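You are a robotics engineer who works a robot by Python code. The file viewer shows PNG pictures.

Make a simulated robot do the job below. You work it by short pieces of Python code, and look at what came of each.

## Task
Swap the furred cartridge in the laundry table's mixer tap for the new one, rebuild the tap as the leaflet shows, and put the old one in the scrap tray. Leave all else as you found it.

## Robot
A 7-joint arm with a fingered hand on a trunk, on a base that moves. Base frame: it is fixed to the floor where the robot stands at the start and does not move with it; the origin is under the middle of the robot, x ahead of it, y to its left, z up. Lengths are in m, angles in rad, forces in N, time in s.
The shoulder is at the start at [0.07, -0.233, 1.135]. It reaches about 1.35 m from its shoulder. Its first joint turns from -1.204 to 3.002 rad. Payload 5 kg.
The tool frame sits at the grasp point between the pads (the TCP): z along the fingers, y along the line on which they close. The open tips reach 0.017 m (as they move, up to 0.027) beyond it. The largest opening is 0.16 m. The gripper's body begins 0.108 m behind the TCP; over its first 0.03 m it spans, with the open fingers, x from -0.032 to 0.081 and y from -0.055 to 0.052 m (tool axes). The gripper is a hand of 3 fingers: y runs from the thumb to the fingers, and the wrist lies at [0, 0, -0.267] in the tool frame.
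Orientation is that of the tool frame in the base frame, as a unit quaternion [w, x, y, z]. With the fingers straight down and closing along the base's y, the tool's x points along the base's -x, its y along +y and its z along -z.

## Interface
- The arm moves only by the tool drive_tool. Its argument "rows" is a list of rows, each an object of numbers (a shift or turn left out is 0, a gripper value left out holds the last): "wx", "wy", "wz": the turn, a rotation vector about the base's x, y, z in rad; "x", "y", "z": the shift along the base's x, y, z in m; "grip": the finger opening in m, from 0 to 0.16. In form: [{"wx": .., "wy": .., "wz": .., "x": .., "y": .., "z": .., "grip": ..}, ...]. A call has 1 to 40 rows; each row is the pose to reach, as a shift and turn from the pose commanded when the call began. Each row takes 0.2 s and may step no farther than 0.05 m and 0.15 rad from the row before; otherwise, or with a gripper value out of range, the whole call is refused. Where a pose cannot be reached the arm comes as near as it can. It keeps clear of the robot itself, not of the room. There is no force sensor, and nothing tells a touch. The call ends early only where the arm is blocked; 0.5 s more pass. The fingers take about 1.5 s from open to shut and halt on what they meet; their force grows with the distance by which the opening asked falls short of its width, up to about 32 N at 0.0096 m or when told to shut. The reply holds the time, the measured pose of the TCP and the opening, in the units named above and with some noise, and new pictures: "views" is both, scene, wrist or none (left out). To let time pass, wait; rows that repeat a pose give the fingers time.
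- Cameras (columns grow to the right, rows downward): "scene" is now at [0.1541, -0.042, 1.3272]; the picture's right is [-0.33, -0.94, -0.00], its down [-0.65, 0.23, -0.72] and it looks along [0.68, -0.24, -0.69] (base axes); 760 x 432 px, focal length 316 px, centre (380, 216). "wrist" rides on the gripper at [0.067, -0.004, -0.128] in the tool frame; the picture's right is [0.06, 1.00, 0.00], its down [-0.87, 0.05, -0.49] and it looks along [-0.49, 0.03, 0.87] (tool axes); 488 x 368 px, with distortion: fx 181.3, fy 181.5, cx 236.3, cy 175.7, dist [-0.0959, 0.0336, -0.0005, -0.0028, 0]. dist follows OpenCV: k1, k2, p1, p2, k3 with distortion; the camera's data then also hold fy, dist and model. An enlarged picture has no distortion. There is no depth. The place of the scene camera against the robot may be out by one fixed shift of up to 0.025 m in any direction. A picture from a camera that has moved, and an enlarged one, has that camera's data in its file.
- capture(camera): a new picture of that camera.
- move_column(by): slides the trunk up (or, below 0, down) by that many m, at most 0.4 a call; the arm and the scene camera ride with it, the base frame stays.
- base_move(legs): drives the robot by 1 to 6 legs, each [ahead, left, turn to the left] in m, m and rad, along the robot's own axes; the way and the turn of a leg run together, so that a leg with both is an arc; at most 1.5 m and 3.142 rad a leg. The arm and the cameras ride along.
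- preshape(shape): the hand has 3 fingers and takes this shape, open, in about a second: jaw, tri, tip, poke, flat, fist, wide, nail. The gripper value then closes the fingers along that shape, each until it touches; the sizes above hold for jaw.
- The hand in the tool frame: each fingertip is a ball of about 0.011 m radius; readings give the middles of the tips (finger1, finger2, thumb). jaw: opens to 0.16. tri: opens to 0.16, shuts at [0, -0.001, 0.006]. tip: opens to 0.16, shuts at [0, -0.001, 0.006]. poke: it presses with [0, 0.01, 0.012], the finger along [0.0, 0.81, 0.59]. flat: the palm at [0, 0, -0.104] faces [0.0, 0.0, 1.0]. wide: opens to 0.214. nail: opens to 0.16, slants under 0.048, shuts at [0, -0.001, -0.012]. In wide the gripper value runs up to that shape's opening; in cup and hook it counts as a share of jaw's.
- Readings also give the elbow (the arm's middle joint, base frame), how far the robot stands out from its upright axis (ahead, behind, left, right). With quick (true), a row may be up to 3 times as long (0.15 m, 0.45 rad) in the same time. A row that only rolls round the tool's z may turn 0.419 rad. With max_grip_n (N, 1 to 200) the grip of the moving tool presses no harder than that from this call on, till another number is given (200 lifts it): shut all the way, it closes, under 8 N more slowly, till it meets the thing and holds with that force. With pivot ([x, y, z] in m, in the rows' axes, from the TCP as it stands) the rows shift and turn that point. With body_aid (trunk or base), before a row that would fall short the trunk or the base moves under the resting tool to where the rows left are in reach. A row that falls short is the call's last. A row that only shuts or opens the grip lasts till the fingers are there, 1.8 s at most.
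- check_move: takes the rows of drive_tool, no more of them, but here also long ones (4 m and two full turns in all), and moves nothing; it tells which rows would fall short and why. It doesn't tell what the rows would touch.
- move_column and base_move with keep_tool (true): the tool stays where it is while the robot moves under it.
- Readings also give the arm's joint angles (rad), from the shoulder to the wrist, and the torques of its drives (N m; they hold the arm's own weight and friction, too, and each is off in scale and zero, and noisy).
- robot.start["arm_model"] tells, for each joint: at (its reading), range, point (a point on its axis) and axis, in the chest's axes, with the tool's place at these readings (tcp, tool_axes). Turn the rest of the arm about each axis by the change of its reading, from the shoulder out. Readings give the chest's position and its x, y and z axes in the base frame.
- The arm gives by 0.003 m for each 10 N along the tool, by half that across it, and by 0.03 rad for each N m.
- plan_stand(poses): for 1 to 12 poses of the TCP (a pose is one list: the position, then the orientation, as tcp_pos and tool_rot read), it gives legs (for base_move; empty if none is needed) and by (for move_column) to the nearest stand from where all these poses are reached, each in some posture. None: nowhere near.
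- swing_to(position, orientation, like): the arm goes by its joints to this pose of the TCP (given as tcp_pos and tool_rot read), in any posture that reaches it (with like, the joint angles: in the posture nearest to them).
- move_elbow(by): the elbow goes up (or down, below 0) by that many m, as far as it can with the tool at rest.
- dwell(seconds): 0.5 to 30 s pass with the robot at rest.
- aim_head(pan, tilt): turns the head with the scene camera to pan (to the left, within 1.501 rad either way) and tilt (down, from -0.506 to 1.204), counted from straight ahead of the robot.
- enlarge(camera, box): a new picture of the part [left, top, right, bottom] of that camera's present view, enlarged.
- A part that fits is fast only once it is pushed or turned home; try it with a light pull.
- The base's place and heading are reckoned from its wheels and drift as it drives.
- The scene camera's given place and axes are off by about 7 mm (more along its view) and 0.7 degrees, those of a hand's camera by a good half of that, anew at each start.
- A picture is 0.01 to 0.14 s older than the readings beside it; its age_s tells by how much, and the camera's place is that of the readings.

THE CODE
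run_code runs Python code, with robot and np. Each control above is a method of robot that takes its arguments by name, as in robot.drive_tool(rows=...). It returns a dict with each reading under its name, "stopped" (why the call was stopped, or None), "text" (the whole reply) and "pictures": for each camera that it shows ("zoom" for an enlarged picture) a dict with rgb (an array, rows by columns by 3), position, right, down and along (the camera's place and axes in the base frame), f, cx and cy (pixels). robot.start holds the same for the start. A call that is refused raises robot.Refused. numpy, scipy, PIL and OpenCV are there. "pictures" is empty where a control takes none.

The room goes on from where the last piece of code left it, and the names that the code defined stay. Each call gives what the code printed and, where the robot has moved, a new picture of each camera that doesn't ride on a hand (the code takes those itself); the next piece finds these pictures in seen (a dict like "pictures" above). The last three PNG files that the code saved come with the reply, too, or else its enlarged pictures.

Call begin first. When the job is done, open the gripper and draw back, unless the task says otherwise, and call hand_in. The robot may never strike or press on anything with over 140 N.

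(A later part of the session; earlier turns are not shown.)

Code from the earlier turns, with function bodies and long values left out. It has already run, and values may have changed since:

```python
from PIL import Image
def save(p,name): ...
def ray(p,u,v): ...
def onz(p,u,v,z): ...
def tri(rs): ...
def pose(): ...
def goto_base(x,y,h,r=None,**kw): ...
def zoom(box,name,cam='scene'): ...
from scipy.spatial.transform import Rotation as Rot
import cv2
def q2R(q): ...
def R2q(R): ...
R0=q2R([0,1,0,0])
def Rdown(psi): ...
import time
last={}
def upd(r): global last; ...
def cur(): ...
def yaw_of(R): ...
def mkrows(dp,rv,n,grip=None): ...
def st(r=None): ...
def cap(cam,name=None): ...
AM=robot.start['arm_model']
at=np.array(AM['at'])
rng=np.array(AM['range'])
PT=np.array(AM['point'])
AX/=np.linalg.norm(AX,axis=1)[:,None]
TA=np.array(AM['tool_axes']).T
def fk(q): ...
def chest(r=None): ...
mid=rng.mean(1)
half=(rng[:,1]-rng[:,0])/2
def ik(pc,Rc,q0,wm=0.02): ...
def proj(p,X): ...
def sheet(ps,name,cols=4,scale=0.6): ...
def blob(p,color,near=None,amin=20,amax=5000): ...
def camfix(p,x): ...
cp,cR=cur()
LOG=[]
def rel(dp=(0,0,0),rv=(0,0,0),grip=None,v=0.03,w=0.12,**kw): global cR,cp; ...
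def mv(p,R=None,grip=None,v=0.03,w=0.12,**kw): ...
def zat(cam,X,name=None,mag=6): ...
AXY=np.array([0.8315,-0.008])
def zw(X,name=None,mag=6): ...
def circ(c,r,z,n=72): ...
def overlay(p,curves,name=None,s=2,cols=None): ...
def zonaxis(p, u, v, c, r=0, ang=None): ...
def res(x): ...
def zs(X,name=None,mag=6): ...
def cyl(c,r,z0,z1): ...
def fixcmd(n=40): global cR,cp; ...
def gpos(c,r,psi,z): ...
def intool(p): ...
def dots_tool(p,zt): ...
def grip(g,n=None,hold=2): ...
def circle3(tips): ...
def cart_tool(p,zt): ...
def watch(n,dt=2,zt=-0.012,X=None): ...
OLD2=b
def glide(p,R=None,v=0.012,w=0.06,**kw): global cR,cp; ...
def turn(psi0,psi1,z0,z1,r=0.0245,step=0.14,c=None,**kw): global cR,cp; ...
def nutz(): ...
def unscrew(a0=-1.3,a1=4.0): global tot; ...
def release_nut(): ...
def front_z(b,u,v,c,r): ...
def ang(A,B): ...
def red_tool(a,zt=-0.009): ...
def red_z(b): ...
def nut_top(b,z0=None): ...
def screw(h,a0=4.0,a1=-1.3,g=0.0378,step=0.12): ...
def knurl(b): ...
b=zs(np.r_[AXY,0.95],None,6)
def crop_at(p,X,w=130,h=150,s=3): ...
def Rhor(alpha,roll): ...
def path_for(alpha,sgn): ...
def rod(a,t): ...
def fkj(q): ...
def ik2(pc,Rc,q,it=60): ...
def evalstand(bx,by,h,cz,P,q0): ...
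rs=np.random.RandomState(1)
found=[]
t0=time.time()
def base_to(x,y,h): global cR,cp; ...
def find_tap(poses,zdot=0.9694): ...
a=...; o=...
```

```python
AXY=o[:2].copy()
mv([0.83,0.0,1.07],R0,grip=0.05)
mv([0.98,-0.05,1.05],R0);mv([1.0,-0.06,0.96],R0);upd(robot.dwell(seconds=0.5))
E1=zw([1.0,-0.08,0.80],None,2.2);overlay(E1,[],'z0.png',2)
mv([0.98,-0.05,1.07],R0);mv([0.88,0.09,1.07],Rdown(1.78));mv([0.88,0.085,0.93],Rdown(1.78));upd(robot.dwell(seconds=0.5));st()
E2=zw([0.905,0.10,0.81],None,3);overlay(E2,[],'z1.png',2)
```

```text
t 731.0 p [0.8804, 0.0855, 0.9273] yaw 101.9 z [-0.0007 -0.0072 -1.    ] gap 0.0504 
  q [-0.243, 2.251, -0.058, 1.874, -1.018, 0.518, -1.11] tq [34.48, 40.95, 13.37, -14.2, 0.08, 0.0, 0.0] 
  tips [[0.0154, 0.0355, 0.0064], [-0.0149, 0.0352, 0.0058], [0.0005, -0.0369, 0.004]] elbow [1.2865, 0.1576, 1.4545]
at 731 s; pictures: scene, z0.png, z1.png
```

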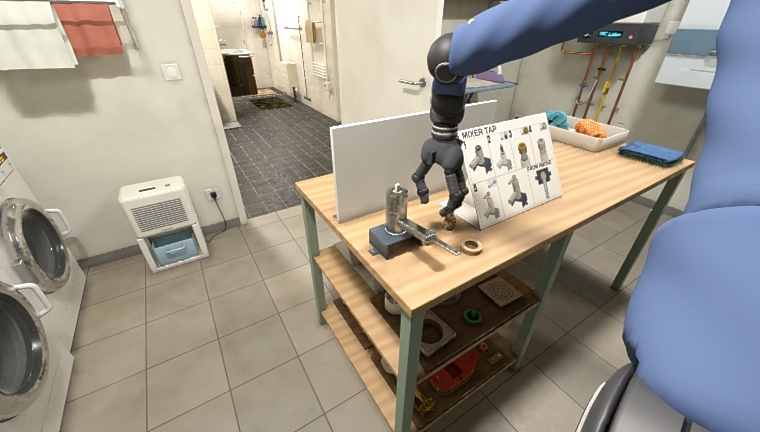

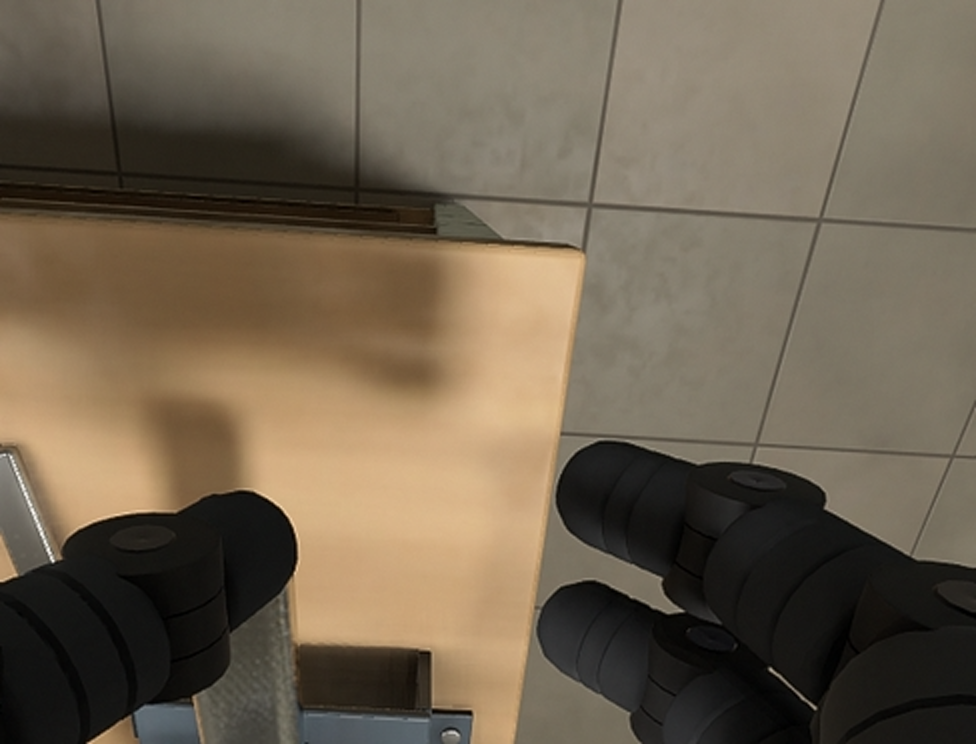

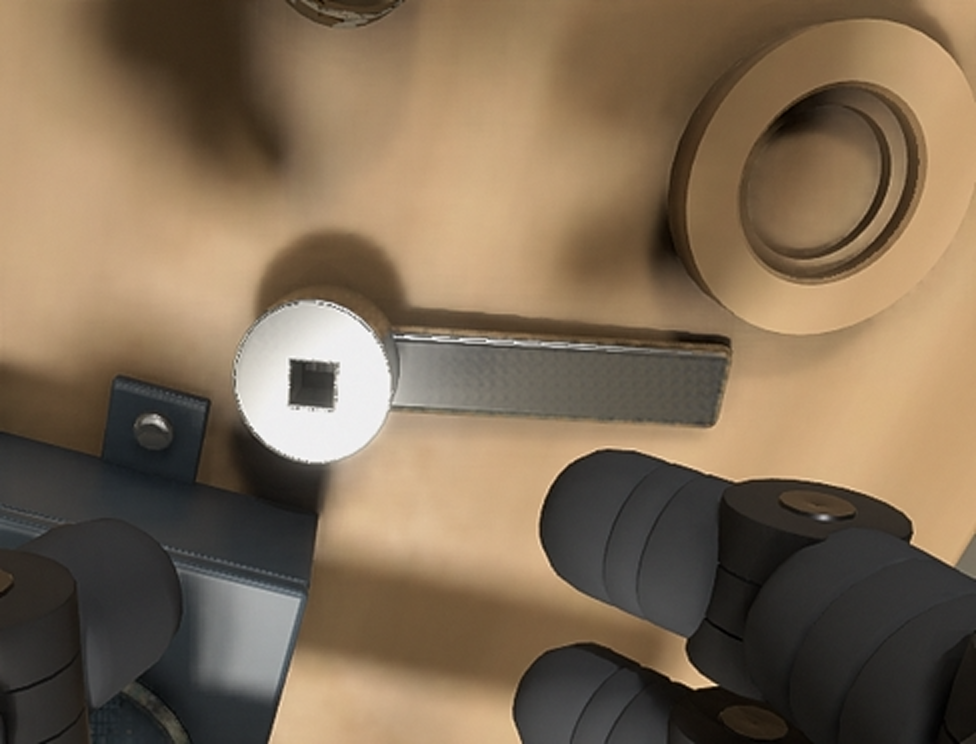

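```python
print('corner',onz(E1,585/2,252/2,0.8),'end edge',onz(E1,560/2,450/2,0.8),onz(E1,518/2,740/2,0.8),'front',onz(E1,0,213/2,0.8))
H=onz(E2,313/2,383/2,0.828);T=onz(E2,722/2,386/2,0.807);print(H,T,np.linalg.norm((T-H)[:2]),np.degrees(np.arctan2(*(T-H)[1::-1])))
print('hub d',np.linalg.norm(onz(E2,233/2,380/2,0.828)-onz(E2,395/2,384/2,0.828)),'socket',np.linalg.norm(onz(E2,290/2,383/2,0.828)-onz(E2,337/2,384/2,0.828)),'blade w',np.linalg.norm(onz(E2,560/2,336/2,0.808)-onz(E2,556/2,421/2,0.808)))
HOLD=onz(E2,830/2,180/2,0.817);print('holder',HOLD)
bdir=np.arctan2(*(T-H)[1::-1]);PS=bdir+np.pi/2
mv(gpos(H[:2],0.017,PS,0.88),Rdown(PS),grip=0.043,v=0.015)
mv(gpos(H[:2],0.017,PS,0.85),v=0.008);upd(robot.dwell(seconds=0.5))
a=zw(cp-[0,0,0.02],None,3)
overlay(intool(a),[circ([0,0.0017],0.017,0.022)],'z0.png',2);st()
```

```text
corner [ 1.0474 -0.1116  0.8   ] end edge [ 0.9761 -0.1132  0.8   ] [ 0.828  -0.1139  0.8   ] front [1.048  0.0901 0.8   ]
[0.8675 0.0935 0.828 ] [0.9627 0.1133 0.807 ] 0.097173551604913 11.773367626559326
hub d 0.03559866446704692 socket 0.010335480630276705 blade w 0.020062357127943502
holder [0.9621 0.1601 0.817 ]
t 734.2 p [0.8672, 0.0927, 0.8487] yaw 101.9 z [-0.0007 -0.0072 -1.    ] gap 0.0435 
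  q [-0.372, 2.201, -0.04, 1.854, -0.946, 0.428, -1.098] tq [38.51, 39.45, 14.94, -12.91, -0.11, 0.04, 0.0] 
  tips [[0.0144, 0.0318, 0.0065], [-0.0147, 0.0324, 0.0053], [0.0009, -0.0343, 0.0052]] elbow [1.2501, 0.1695, 1.4152]
at 734 s; pictures: scene, z0.png
```

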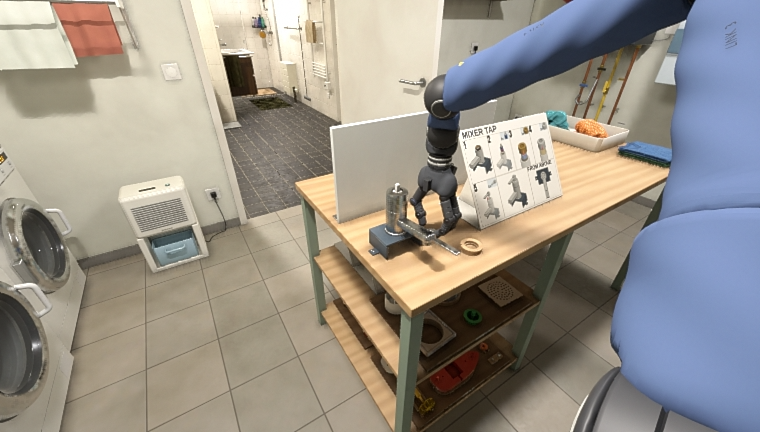

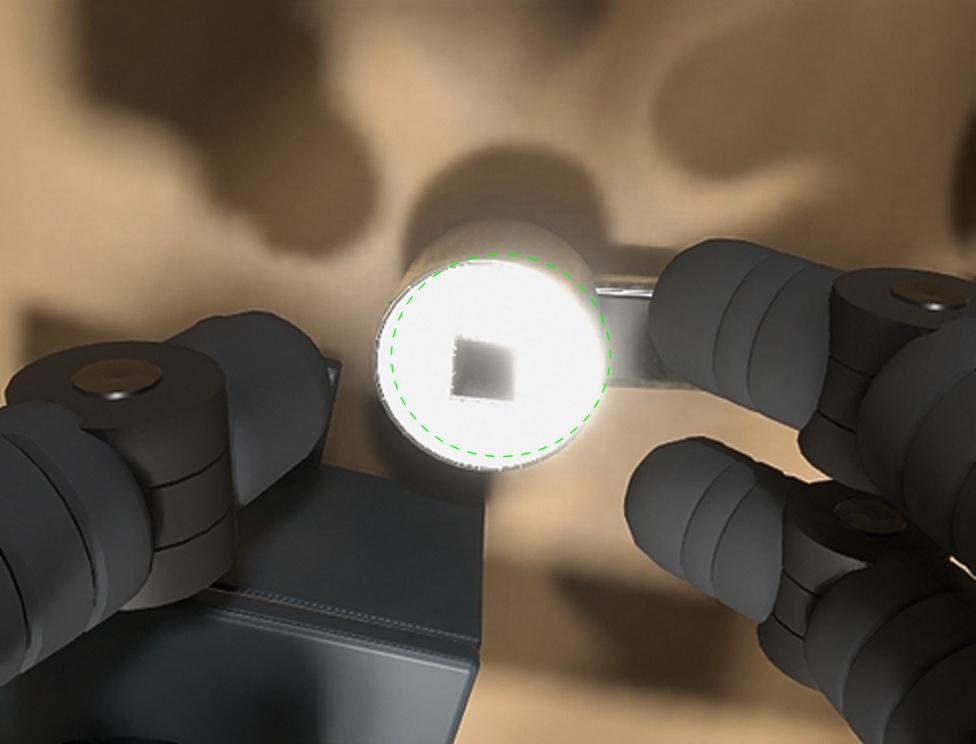

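```python
glide(np.r_[(cp+cR.apply([-0.0006,-0.001,0]))[:2],0.8272],v=0.004);st()
ims=[zw(cp,None,3)]
grip(0.035,200,1);grip(0.0255,200,2);st()
ims.append(zw(cp,None,3))
glide(cp+[0,0,0.003],v=0.0015)
ims.append(zw(cp,None,3))
for i in range(3):
    upd(robot.dwell(seconds=2));ims.append(zw(cp,None,3));print(last['finger_gap'],last['fingertips'])
sheet(ims,'z0.png',3,1.0)
b=zs(cp+[0.03,0,-0.01],None,6);overlay(b,[],'z1.png',1.5)
```

```text
t 736.5 p [0.8667, 0.0926, 0.8276] yaw 101.9 z [ 0.0078 -0.0063 -1.    ] gap 0.0438 
  q [-0.414, 2.192, -0.03, 1.845, -0.927, 0.41, -1.094] tq [34.13, 37.21, 12.51, -12.19, 0.21, -0.15, -0.1] 
  tips [[0.0144, 0.0318, 0.0065], [-0.0156, 0.0322, 0.0056], [0.0009, -0.0343, 0.0052]] elbow [1.2396, 0.1692, 1.405]
t 738.7 p [0.8662, 0.0926, 0.8273] yaw 101.9 z [ 0.0059 -0.0022 -1.    ] gap 0.0303 
  q [-0.415, 2.192, -0.03, 1.845, -0.927, 0.412, -1.094] tq [34.43, 37.9, 12.67, -11.55, -0.2, 0.0, -0.13] 
  tips [[0.0146, 0.0213, 0.0063], [-0.0158, 0.0247, 0.0043], [-0.0001, -0.0241, 0.0036]] elbow [1.2378, 0.1724, 1.4068]
0.0291 [[0.0144, 0.0216, 0.005], [-0.0158, 0.0247, 0.0043], [-0.0001, -0.0251, 0.0047]]
0.0289 [[0.0149, 0.0229, 0.006], [-0.0158, 0.0247, 0.0043], [-0.0001, -0.0251, 0.0047]]
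0.0289 [[0.0149, 0.0229, 0.006], [-0.0158, 0.0247, 0.0043], [-0.0001, -0.0251, 0.0047]]
at 746 s; pictures: scene, z0.png, z1.png
```

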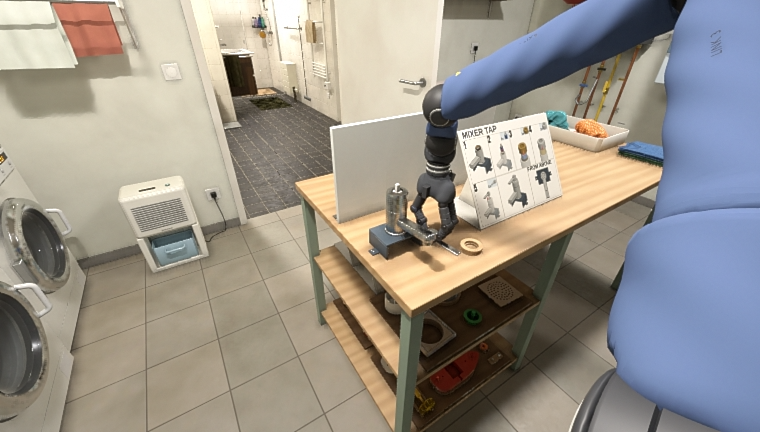

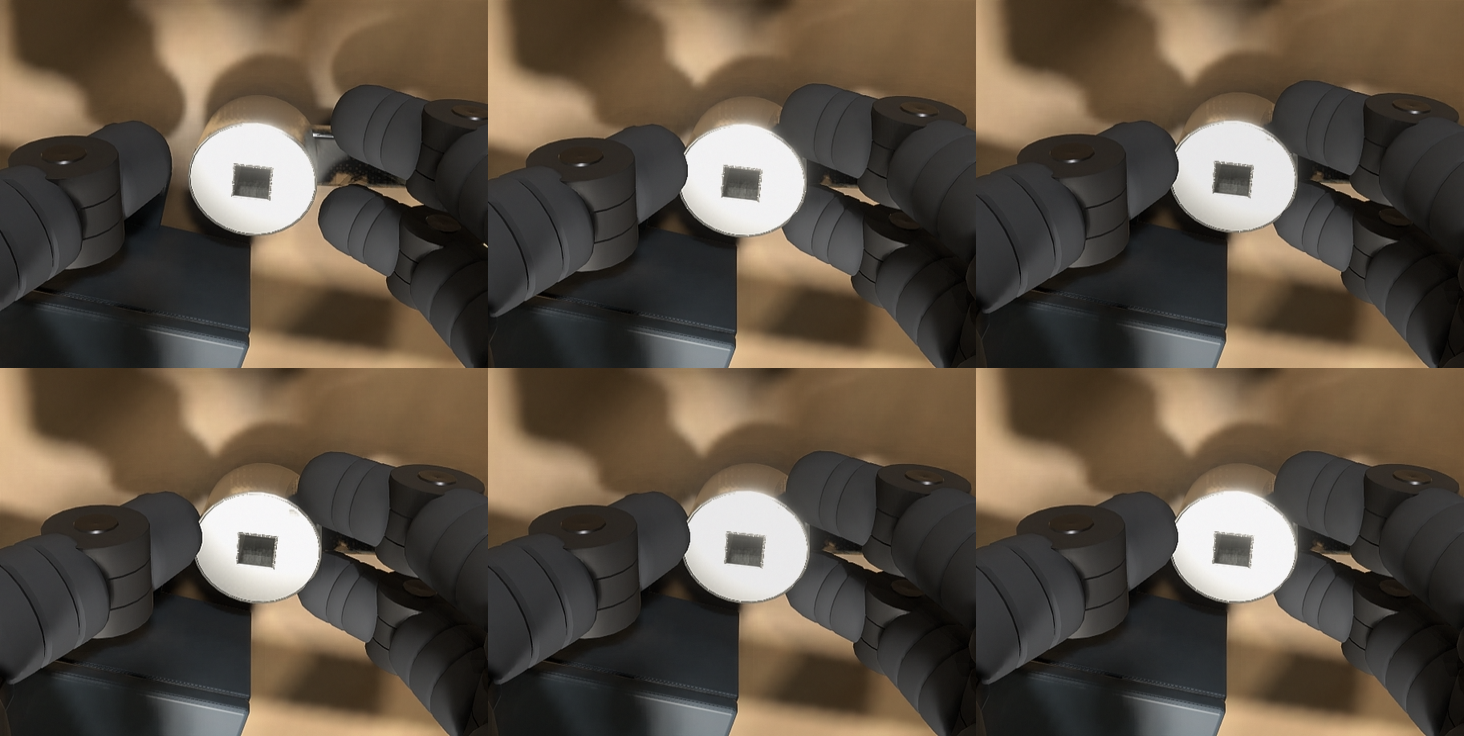

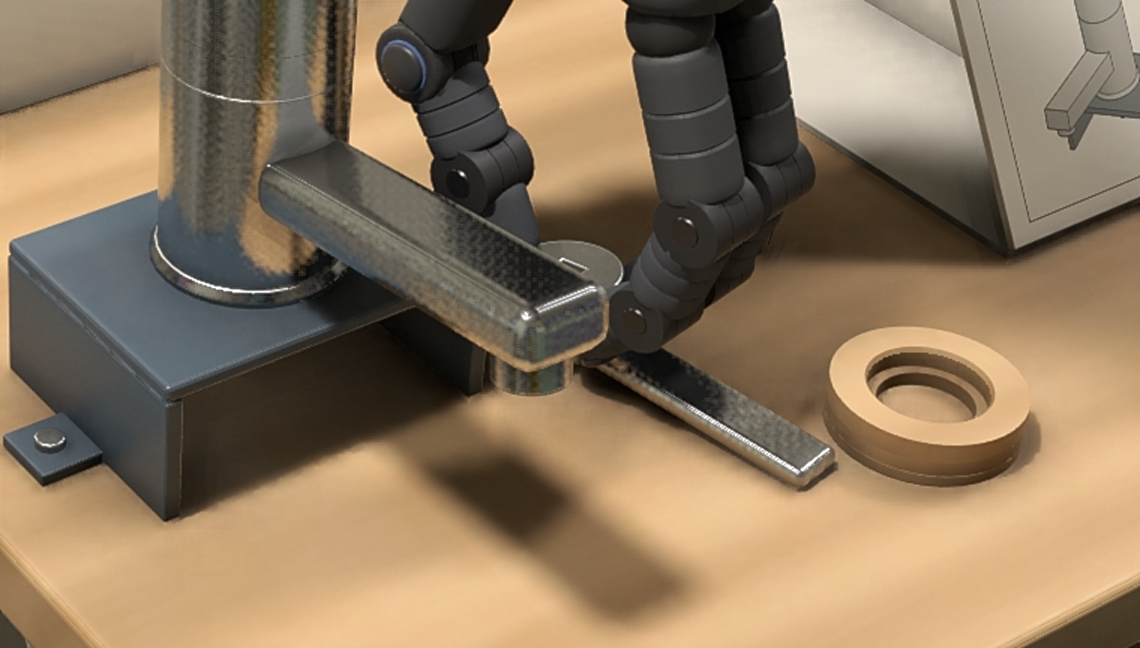

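```python
def lev(c,bd,z=0.8312,**k):
    ps=np.radians(bd)+np.pi/2
    r=glide(gpos(c,0.0175,ps,z),Rdown(ps),v=k.get('v',0.008),w=0.04)
    print(c,bd,((np.array(last['tcp_pos'])-cp)*1000).round(1),last['finger_gap'],last['joint angles']);return zw(cp,None,2)
ims=[lev([0.885,0.092],0)]
ims.append(lev([0.935,0.085],-20))
ims.append(lev([1.0,0.08],-70))
ims.append(lev([1.008,0.04],-90))
sheet(ims,'z0.png',2,1.2)
b=zs(cp+[0,-0.03,-0.01],None,4);overlay(b,[],'z1.png',1.3)
```

```text
[0.885, 0.092] 0 [ 1.3  0.7 -1.3] 0.0289 [-0.36, 2.147, -0.03, 1.887, -0.988, 0.374, -0.897]
[0.935, 0.085] -20 [ 0.9 -0.  -2.2] 0.0288 [-0.209, 2.072, -0.101, 1.993, -1.063, 0.312, -0.545]
[1.0, 0.08] -70 [ 0.   0.4 -0.6] 0.0292 [0.042, 1.986, -0.253, 2.124, -1.178, 0.244, 0.333]
[1.008, 0.04] -90 [ 1.1  0.4 -0.2] 0.0292 [0.007, 1.963, -0.171, 2.199, -1.206, 0.216, 0.784]
at 761 s; pictures: scene, z0.png, z1.png
```

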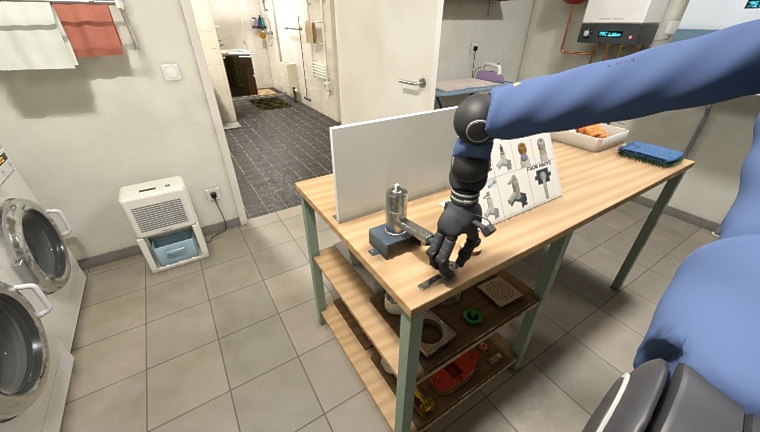

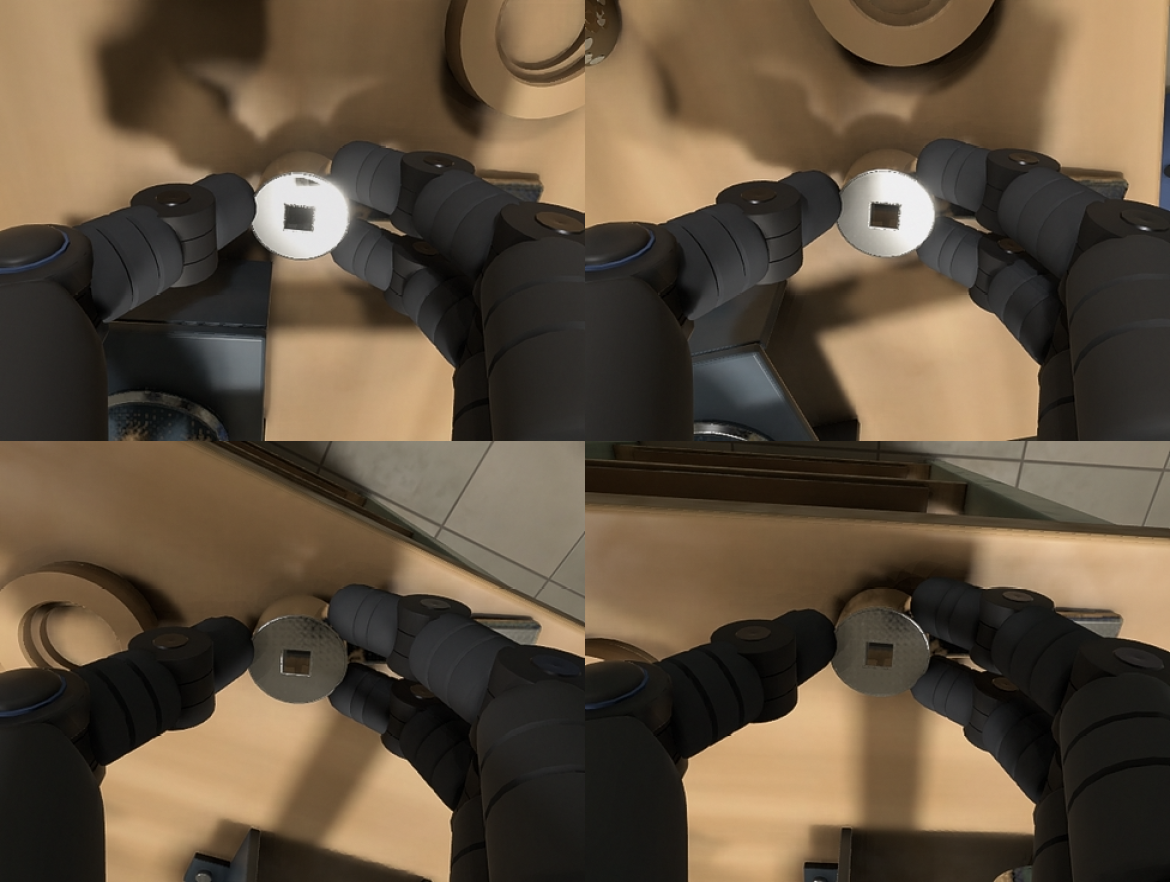

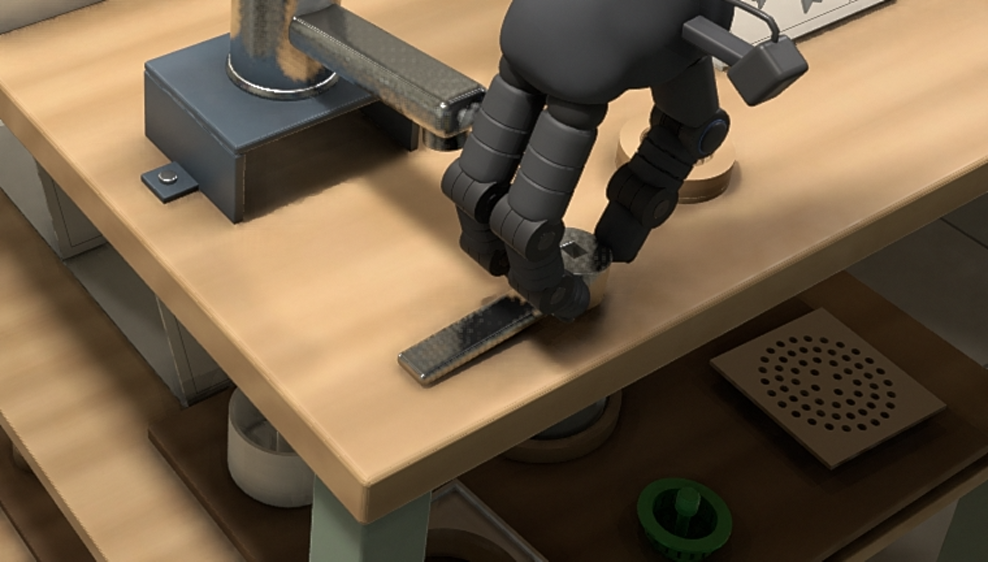

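```python
a=zw(cp,None,4);overlay(intool(a),[circ([0,0.0017],0.0175,-0.001)],'z0.png',1.6)
b=zs(cp+[0,-0.02,-0.01],None,6);overlay(b,[],'z1.png',1.6);st()
```

```text
t 760.7 p [1.0091, 0.0419, 0.831] yaw -0.1 z [-0.    -0.002 -1.   ] gap 0.0292 
  q [0.007, 1.963, -0.171, 2.199, -1.206, 0.216, 0.784] tq [22.33, 44.57, 17.7, -7.44, -0.22, -0.08, -0.12] 
  tips [[0.0149, 0.0229, 0.006], [-0.0147, 0.0253, 0.0052], [-0.0009, -0.0234, 0.0047]] elbow [1.3605, 0.2514, 1.3334]
at 761 s; pictures: z0.png, z1.png
```

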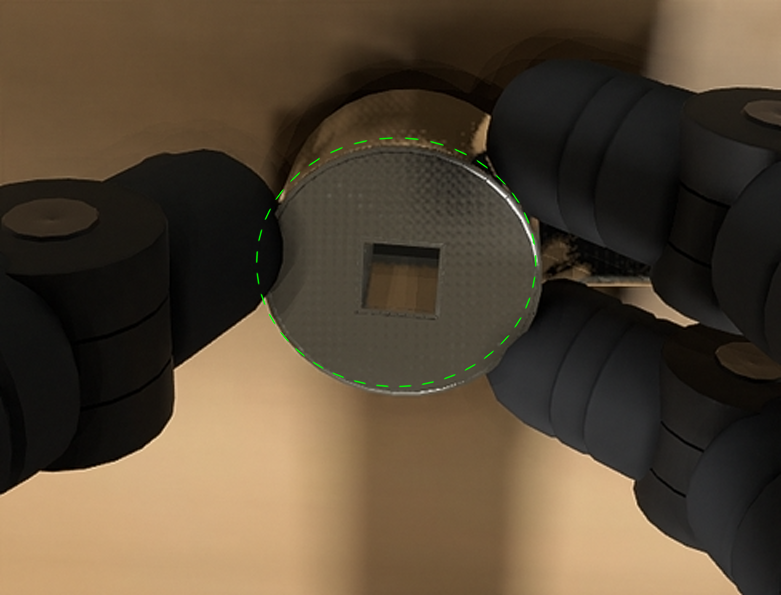

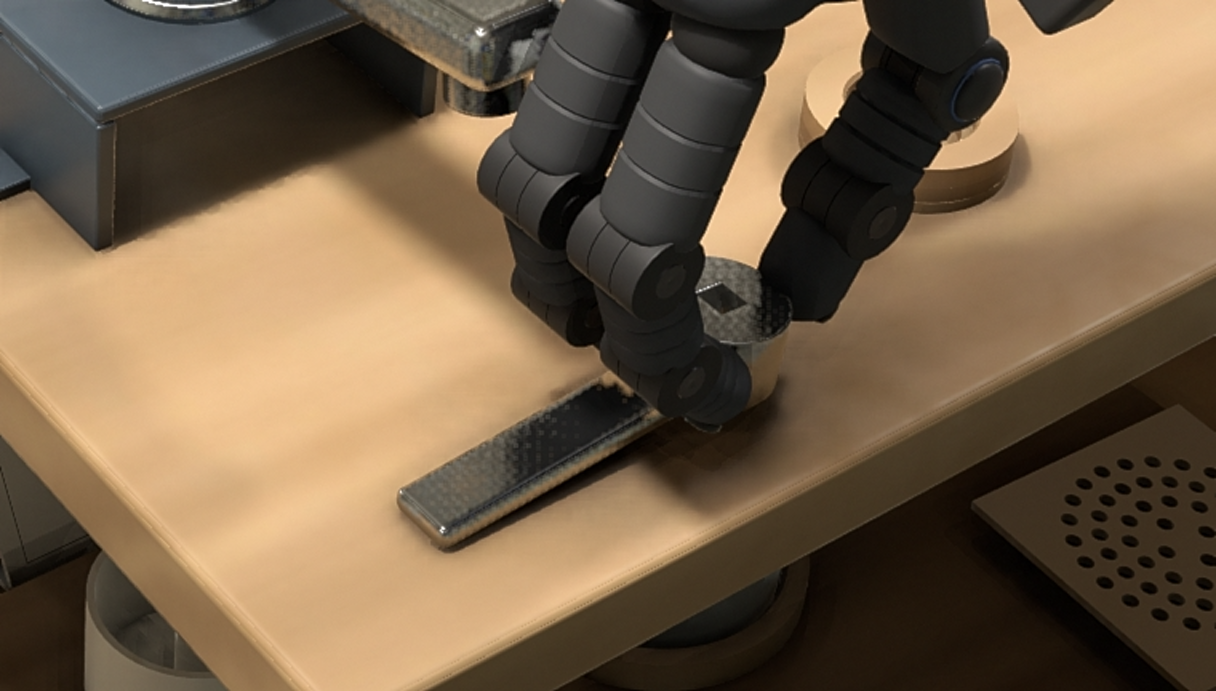

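```python
lev([1.008,-0.03],-95,z=0.8305)
lev([1.005,-0.0785],-120,z=0.8305,v=0.005)
glide(cp-[0,0,0.003],v=0.0015)
a=zw(cp+cR.apply([0,0.03,0.02]),None,2);overlay(a,[],'z0.png',1.6)
b0=zs(cp+[-0.01,-0.03,-0.02],None,6);overlay(b0,[],'z1.png',1.3)
grip(0.031,200,2);grip(0.036,200,2);upd(robot.dwell(seconds=1.5))
b=zs(cp+[-0.01,-0.03,-0.02],None,6);overlay(b,[],'z2.png',1.3)
```

```text
[1.008, -0.03] -95 [ 1.7 -0.  -0.1] 0.0292 [-0.197, 1.998, 0.051, 2.283, -1.171, 0.202, 1.044]
[1.005, -0.0785] -120 [ 0.2 -0.  -1.4] 0.0292 [-0.346, 2.063, 0.194, 2.32, -1.122, 0.208, 1.593]
at 772 s; pictures: scene, z0.png, z1.png, z2.png
```

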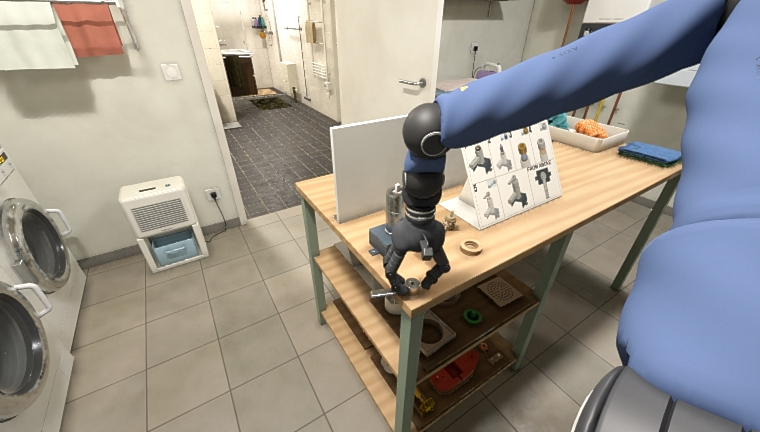

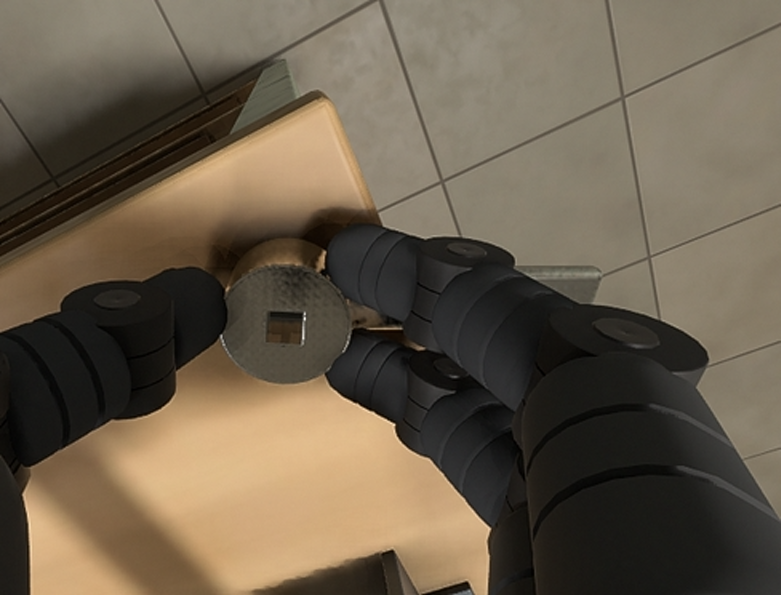

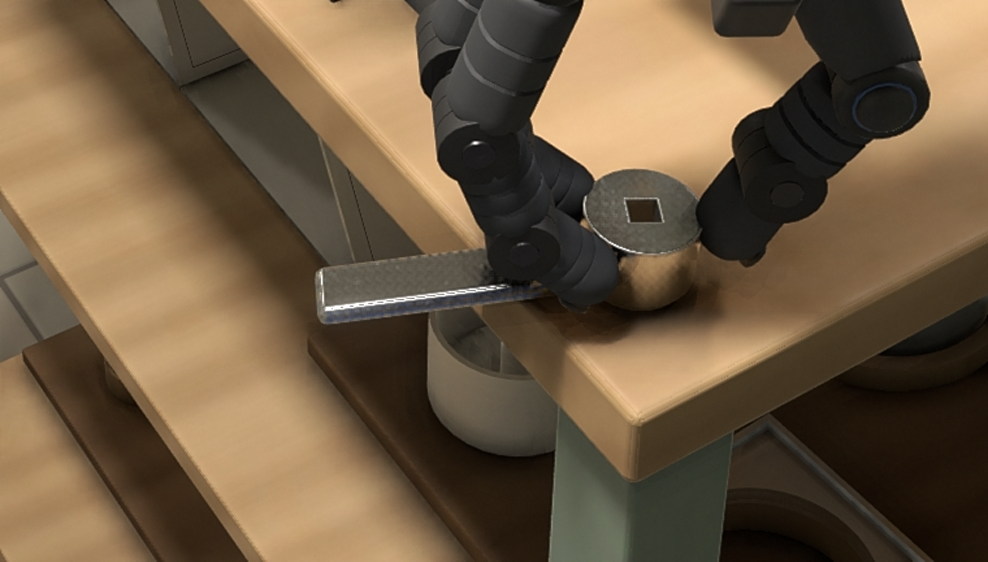

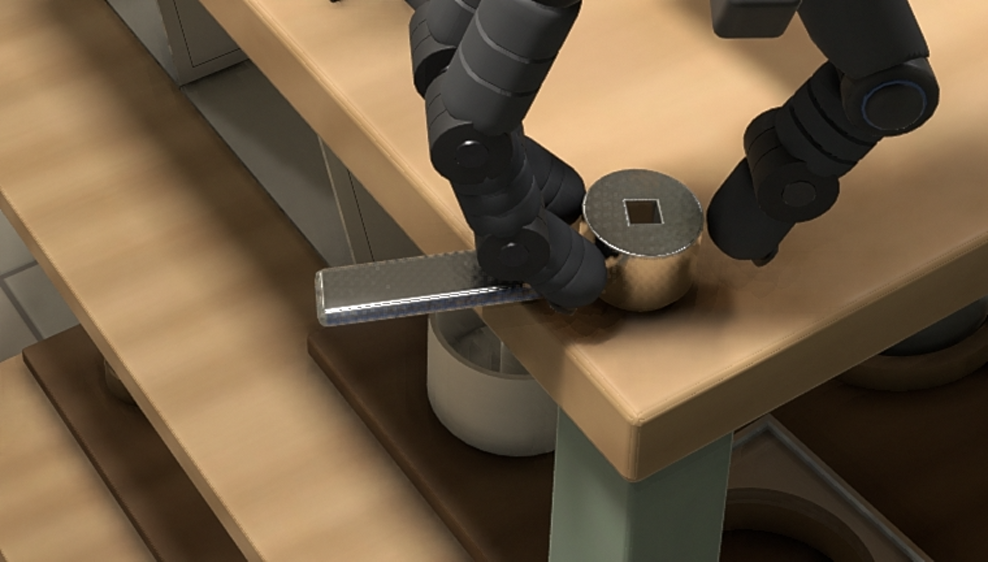

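```python
grip(0.046,200,2);upd(robot.dwell(seconds=1.0))
glide(cp+[0,0,0.05],v=0.008)
mv([0.955,-0.11,0.92],Rdown(-0.5),grip=0.10,v=0.015);upd(robot.dwell(seconds=1.0))
F1=zw([0.985,-0.115,0.81],None,3);overlay(F1,[],'z0.png',2)
F2=zs([0.985,-0.115,0.81],None,6);overlay(F2,[],'z1.png',1.7)
mv([0.99,-0.085,0.91],Rdown(0.2),v=0.015);upd(robot.dwell(seconds=1.0))
F3=zw([0.985,-0.115,0.81],None,3);overlay(F3,[],'z2.png',2)
```

```text
ATTN None meas-cmd [0.0061 0.0001 0.0016] []
at 781 s; pictures: scene, z0.png, z1.png, z2.png
```

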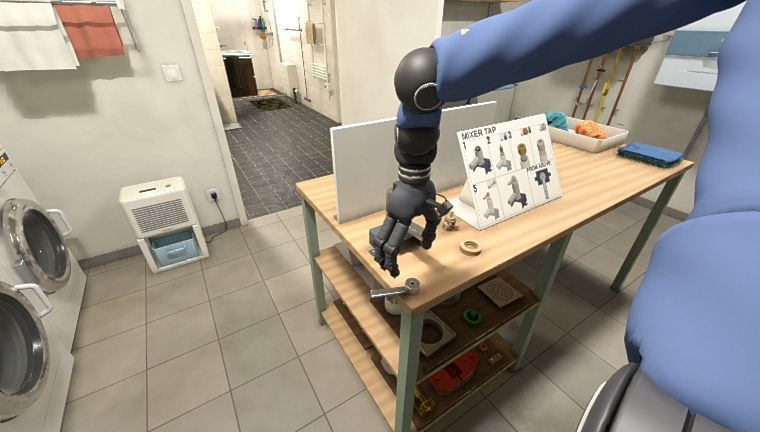

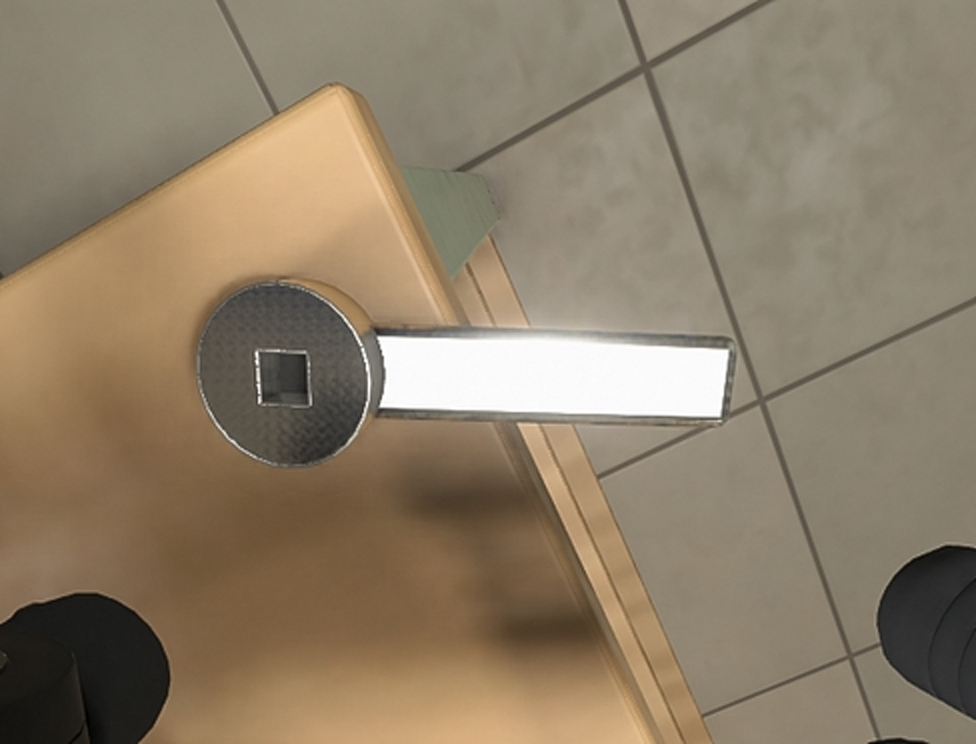

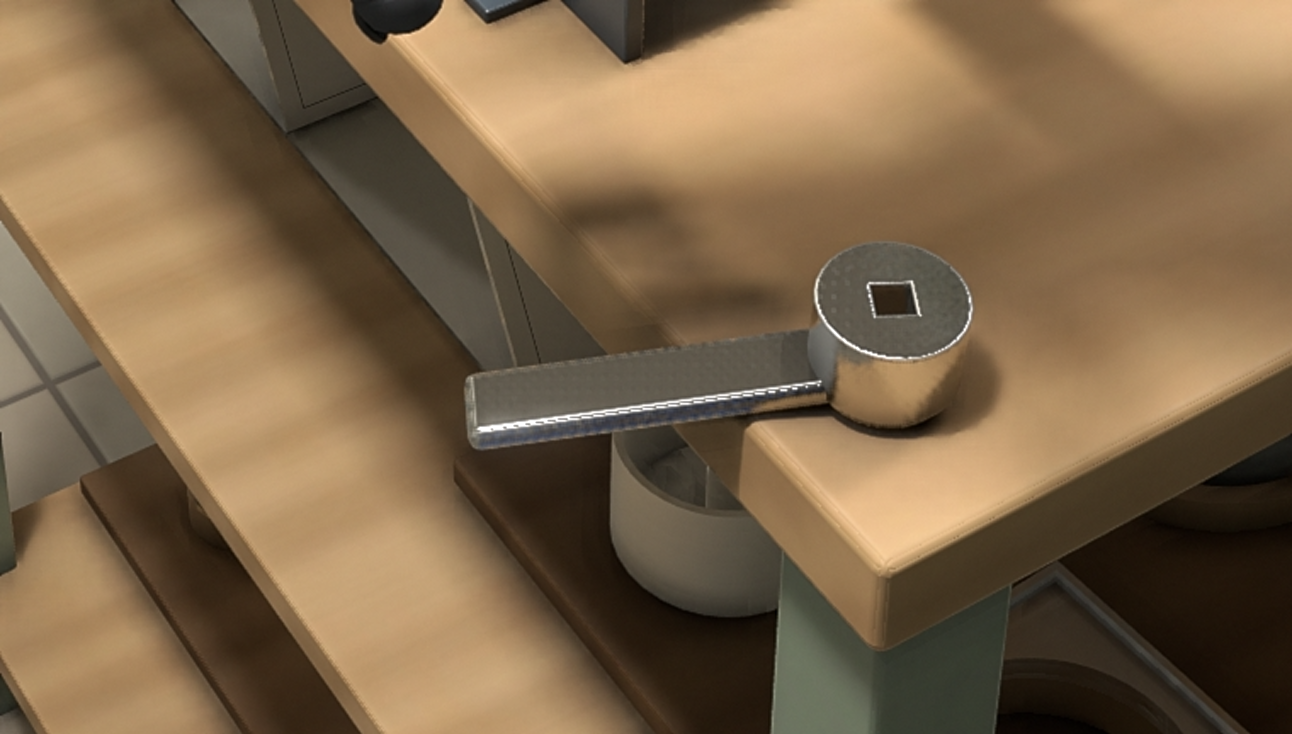

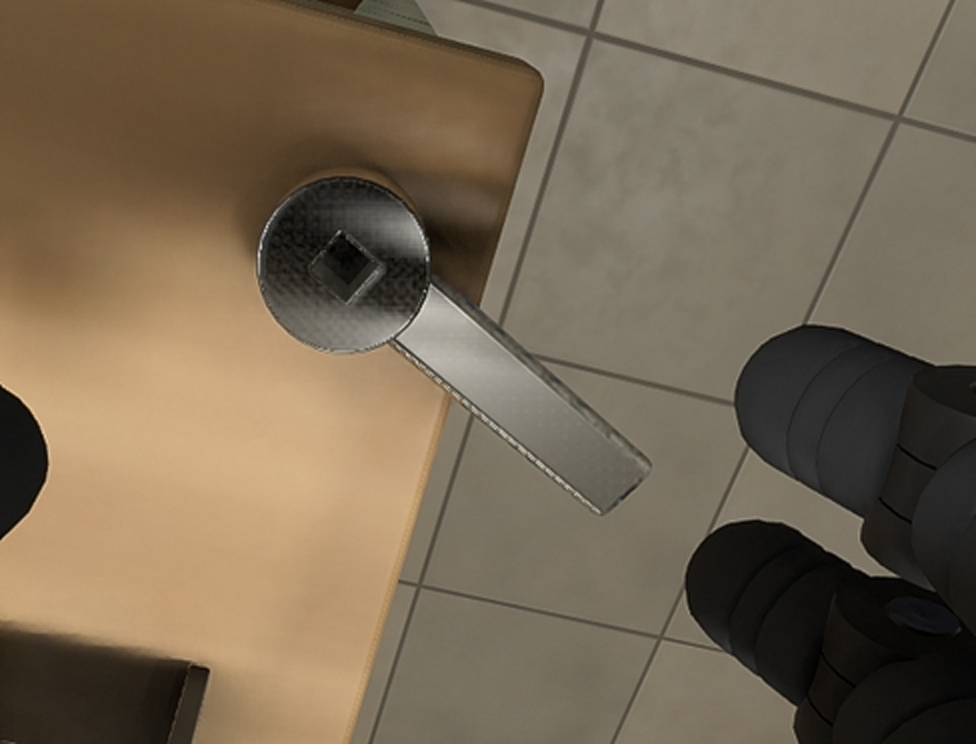

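```python
H,e=tri([ray(F1,283/2,378/2),ray(F2,894/1.7,299/1.7),ray(F3,345/2,266/2)]);print(H,e)
T,e=tri([ray(F1,727/2,383/2),ray(F2,475/1.7,404/1.7),ray(F3,624/2,489/2)]);print(T,e)
print(onz(F1,283/2,378/2,0.827),onz(F3,345/2,266/2,0.827),onz(F1,727/2,383/2,0.809),onz(F3,624/2,489/2,0.809))
print('edge',onz(F3,482/2,300/2,0.798),onz(F3,360/2,740/2,0.798))
def path2(alpha):
    P1=np.array([0.979,-0.133,0.806]);d=np.array([np.cos(alpha),np.sin(alpha),0])
    P=[(P1-0.10*d,Rhor(alpha,0)),(P1,Rhor(alpha,0)),(P1+[0,0.05,0.13],Rhor(alpha,0))]
    for k in (1,2,3): P.append((np.array([1.0,0.0,1.0]),Rhor(alpha+(np.pi/2-alpha)*k/6,-np.pi*k/3)))
    P+=[(np.array([0.892,-0.014,1.04]),Rhor(np.pi/2,np.pi)),(np.array([0.892,-0.014,0.99]),Rhor(np.pi/2,np.pi))]
    return P
q0=np.array([1.1,0.25,-1.45,1.1,-0.7,1.1,0.55]);res_=[]
for bx in (0.42,0.5,0.58):
  for by in (-0.66,-0.72):
    for h in (0.3,0.55,0.8):
      for cz in (1.05,1.15,1.25):
        o=evalstand(bx,by,h,cz,path2(np.radians(150)),q0)
        if o: res_.append((o[0],bx,by,h,cz,o[1],o[2]))
res_.sort(key=lambda f:-f[0])
for f in res_[:8]: print(np.round(f[:5],2),f[5][1].round(2),f[5][-1].round(2),f[6][1].round(2),f[6][-1].round(2))
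```

```text
[ 1.0061 -0.0798  0.8317] [0.0014366252405531754, 0.0007852235635960673, 0.0010047553735878958]
[ 0.9606 -0.1619  0.8038] [0.0010546451744638489, 0.0006991719311774948, 0.001299786898100831]
[ 1.0054 -0.0799  0.827 ] [ 1.0056 -0.0792  0.827 ] [ 0.9616 -0.1624  0.809 ] [ 0.9637 -0.1588  0.809 ]
edge [ 0.9981 -0.1131  0.798 ] [ 0.8613 -0.1154  0.798 ]
[ 0.58  0.42 -0.72  0.55  1.15] [ 1.17  0.31 -1.43  1.14 -0.73  1.14  0.64] [ 1.22  0.35 -1.51  1.91  0.15 -0.5  -1.95] [ 1.1  -0.73  0.95] [ 1.11 -0.75  0.97]
[ 0.57  0.42 -0.72  0.55  1.25] [ 1.14  0.24 -1.57  0.97 -0.66  1.24  0.56] [ 1.11  0.34 -1.58  1.83  0.27 -0.4  -2.08] [ 1.08 -0.7   1.02] [ 1.09 -0.76  1.01]
[ 0.57  0.5  -0.72  0.55  1.25] [ 1.04  0.28 -1.42  1.16 -0.74  1.04  0.54] [ 1.09  0.27 -1.64  1.9   0.36 -0.53 -2.16] [ 1.15 -0.73  0.98] [ 1.15 -0.72  1.  ]
[ 0.52  0.58 -0.72  0.55  1.25] [ 0.95  0.29 -1.36  1.32 -0.71  0.87  0.58] [ 1.09  0.18 -1.72  1.95  0.49 -0.64 -2.25] [ 1.21 -0.75  0.94] [ 1.21 -0.68  0.99]
[ 0.52  0.42 -0.66  0.55  1.25] [ 1.1   0.36 -1.51  1.11 -0.74  1.19  0.5 ] [ 1.06  0.44 -1.55  1.95  0.27 -0.41 -2.13] [ 1.09 -0.71  1.01] [ 1.09 -0.76  1.  ]
[ 0.51  0.42 -0.72  0.8   1.25] [ 1.01  0.57 -1.33  1.18 -0.72  1.11  0.53] [ 1.03  0.61 -1.5   1.96  0.35 -0.47 -2.13] [ 1.12 -0.72  1.  ] [ 1.13 -0.74  1.01]
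[ 0.51  0.5  -0.72  0.55  1.15] [ 1.08  0.33 -1.33  1.32 -0.71  0.96  0.69] [ 1.21  0.28 -1.56  1.98  0.23 -0.64 -2.02] [ 1.17 -0.75  0.91] [ 1.18 -0.71  0.96]
[ 0.46  0.42 -0.66  0.55  1.15] [ 1.13  0.42 -1.39  1.28 -0.75  1.1   0.64] [ 1.16  0.45 -1.47  2.03  0.13 -0.52 -1.99] [ 1.11 -0.74  0.94] [ 1.12 -0.75  0.95]
at 781 s; pictures: none, as the robot has not moved
```

```python
mv([0.99,-0.085,1.05],R0,grip=0.05)
upd(robot.move_column(by=0.36));cp,cR=cur()
upd(robot.aim_head(pan=0,tilt=0.9))
r=base_to(1.57,-0.64,np.pi+0.145)
r=base_to(1.05,-0.64,np.pi+0.145)
save(r['pictures']['scene'],'z0.png')
r=base_to(1.05,-0.64,0.95);st()
print(last['chest position'])
```

```text
base [1.5698, -0.636, -2.993] None [0.583, 0.28, 0.28, 0.755]
base [1.0417, -0.6354, -3.009] None [0.584, 0.28, 0.28, 0.762]
base [1.048, -0.6414, 0.903] None [0.583, 0.28, 0.28, 0.762]
t 800.5 p [1.745, -0.5314, 1.4093] yaw -136.5 z [-0.0015  0.0037 -1.    ] gap 0.0508 
  q [-0.037, 2.288, 0.215, 2.208, -1.197, 0.642, 1.004] tq [23.96, 34.72, 14.19, -16.54, 0.02, -0.04, 0.08] 
  tips [[0.0147, 0.0347, 0.0059], [-0.0157, 0.0346, 0.0062], [-0.0009, -0.0376, 0.0051]] elbow [1.6352, -0.9497, 1.8551]
[1.0574, -0.6472, 1.4815]
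at 800 s; pictures: scene, z0.png
```

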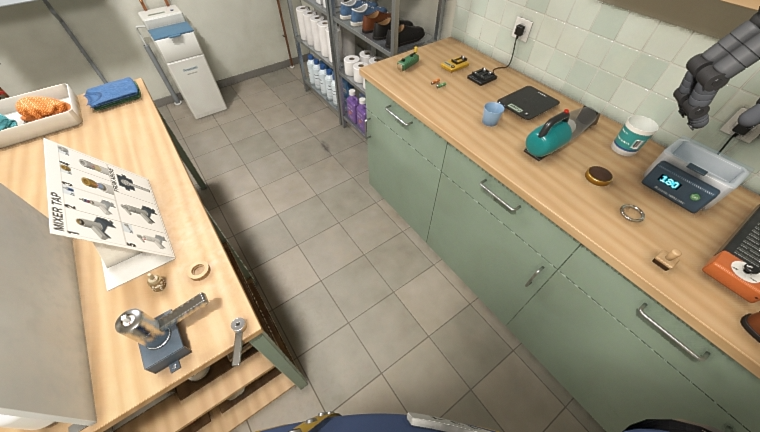

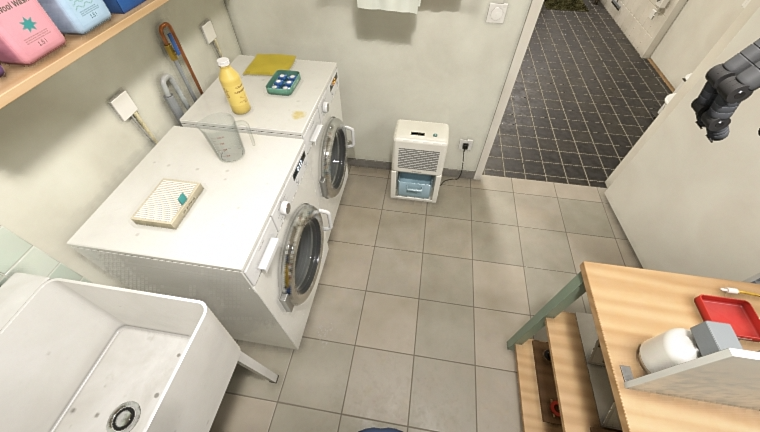

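```python
c,C=chest()
qt=np.array([1.35,0.3,-1.45,1.35,-0.5,0.9,0.6]);qs=np.array(last['joint angles'])
for s_ in np.linspace(0,1,7):
    p,R,pts,J=fkj(qs+(qt-qs)*s_);print('tcp',C@p+c,'elbow',C@pts[3]+c,'wrist',C@pts[5]+c)
PT_=C@p+c;RT_=Rot.from_matrix(C@R);print(RT_.as_matrix())
```

```text
tcp [ 1.7397 -0.53    1.4133] elbow [ 1.6377 -0.953   1.8556] wrist [ 1.7385 -0.5307  1.68  ]
tcp [ 1.7953 -0.5214  1.3684] elbow [ 1.6855 -1.0592  1.6945] wrist [ 1.8578 -0.6228  1.607 ]
tcp [ 1.818  -0.4492  1.3005] elbow [ 1.7348 -1.0617  1.5132] wrist [ 1.9328 -0.6205  1.4695]
tcp [ 1.7858 -0.306   1.2452] elbow [ 1.7788 -0.9615  1.3627] wrist [ 1.9466 -0.4988  1.3352]
tcp [ 1.681  -0.1239  1.2319] elbow [ 1.8015 -0.7865  1.2828] wrist [ 1.8839 -0.2942  1.2627]
tcp [1.5059 0.0407 1.2573] elbow [ 1.7835 -0.5816  1.2886] wrist [ 1.7445 -0.0782  1.2665]
tcp [1.2928 0.144  1.2864] elbow [ 1.7105 -0.394   1.3669] wrist [1.5517 0.0884 1.318 ]
[[-0.1388 -0.1956 -0.9708]
 [-0.8922 -0.4008  0.2083]
 [-0.4299  0.895  -0.1189]]
at 800 s; pictures: none, as the robot has not moved
```

```python
try:
    r=upd(robot.swing_to(position=[float(x) for x in PT_],orientation=R2q(RT_),like=[float(x) for x in qt]))
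    print(r['stopped']);st();print(r['stands out'])
    cp,cR=PT_.copy(),RT_
except robot.Refused as e: print('refused',e)
```

```text
None
t 810.0 p [1.2931, 0.1444, 1.2863] yaw -99.0 z [-0.9703  0.2112 -0.1178] gap 0.0508 
  q [1.353, 0.311, -1.443, 1.377, -0.496, 0.883, 0.607] tq [76.44, 0.37, 21.9, 3.85, 1.79, 0.5, -0.1] 
  tips [[0.0147, 0.0347, 0.0059], [-0.0157, 0.0346, 0.0062], [-0.0009, -0.0376, 0.0051]] elbow [1.7106, -0.3965, 1.3655]
[0.951, 0.28, 0.321, 0.461]
at 810 s; pictures: scene
```

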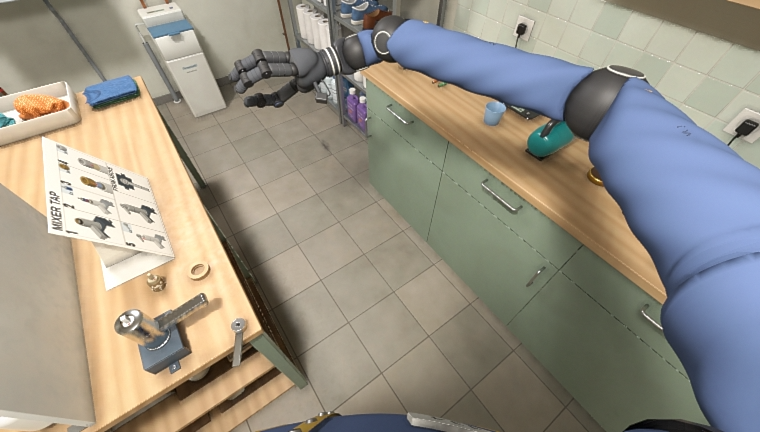

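```python
r=base_to(1.048,-0.641,0.55)
r=base_to(0.46,-0.68,0.55)
upd(robot.aim_head(pan=0.38,tilt=0.8));st();print(last['chest position'])
```

```text
base [1.0498, -0.6482, 0.547] None [0.951, 0.28, 0.323, 0.459]
base [0.4484, -0.681, 0.541] None [0.949, 0.28, 0.322, 0.459]
t 816.0 p [0.9627, -0.0312, 1.2862] yaw -120.0 z [-0.8315  0.5435 -0.1152] gap 0.0508 
  q [1.351, 0.311, -1.443, 1.377, -0.496, 0.881, 0.607] tq [76.65, -0.27, 21.13, 4.83, 2.04, 0.69, 0.0] 
  tips [[0.0147, 0.0347, 0.0059], [-0.0157, 0.0346, 0.0062], [-0.0009, -0.0376, 0.0051]] elbow [1.1605, -0.6841, 1.3661]
[0.4608, -0.6772, 1.4802]
at 816 s; pictures: scene
```

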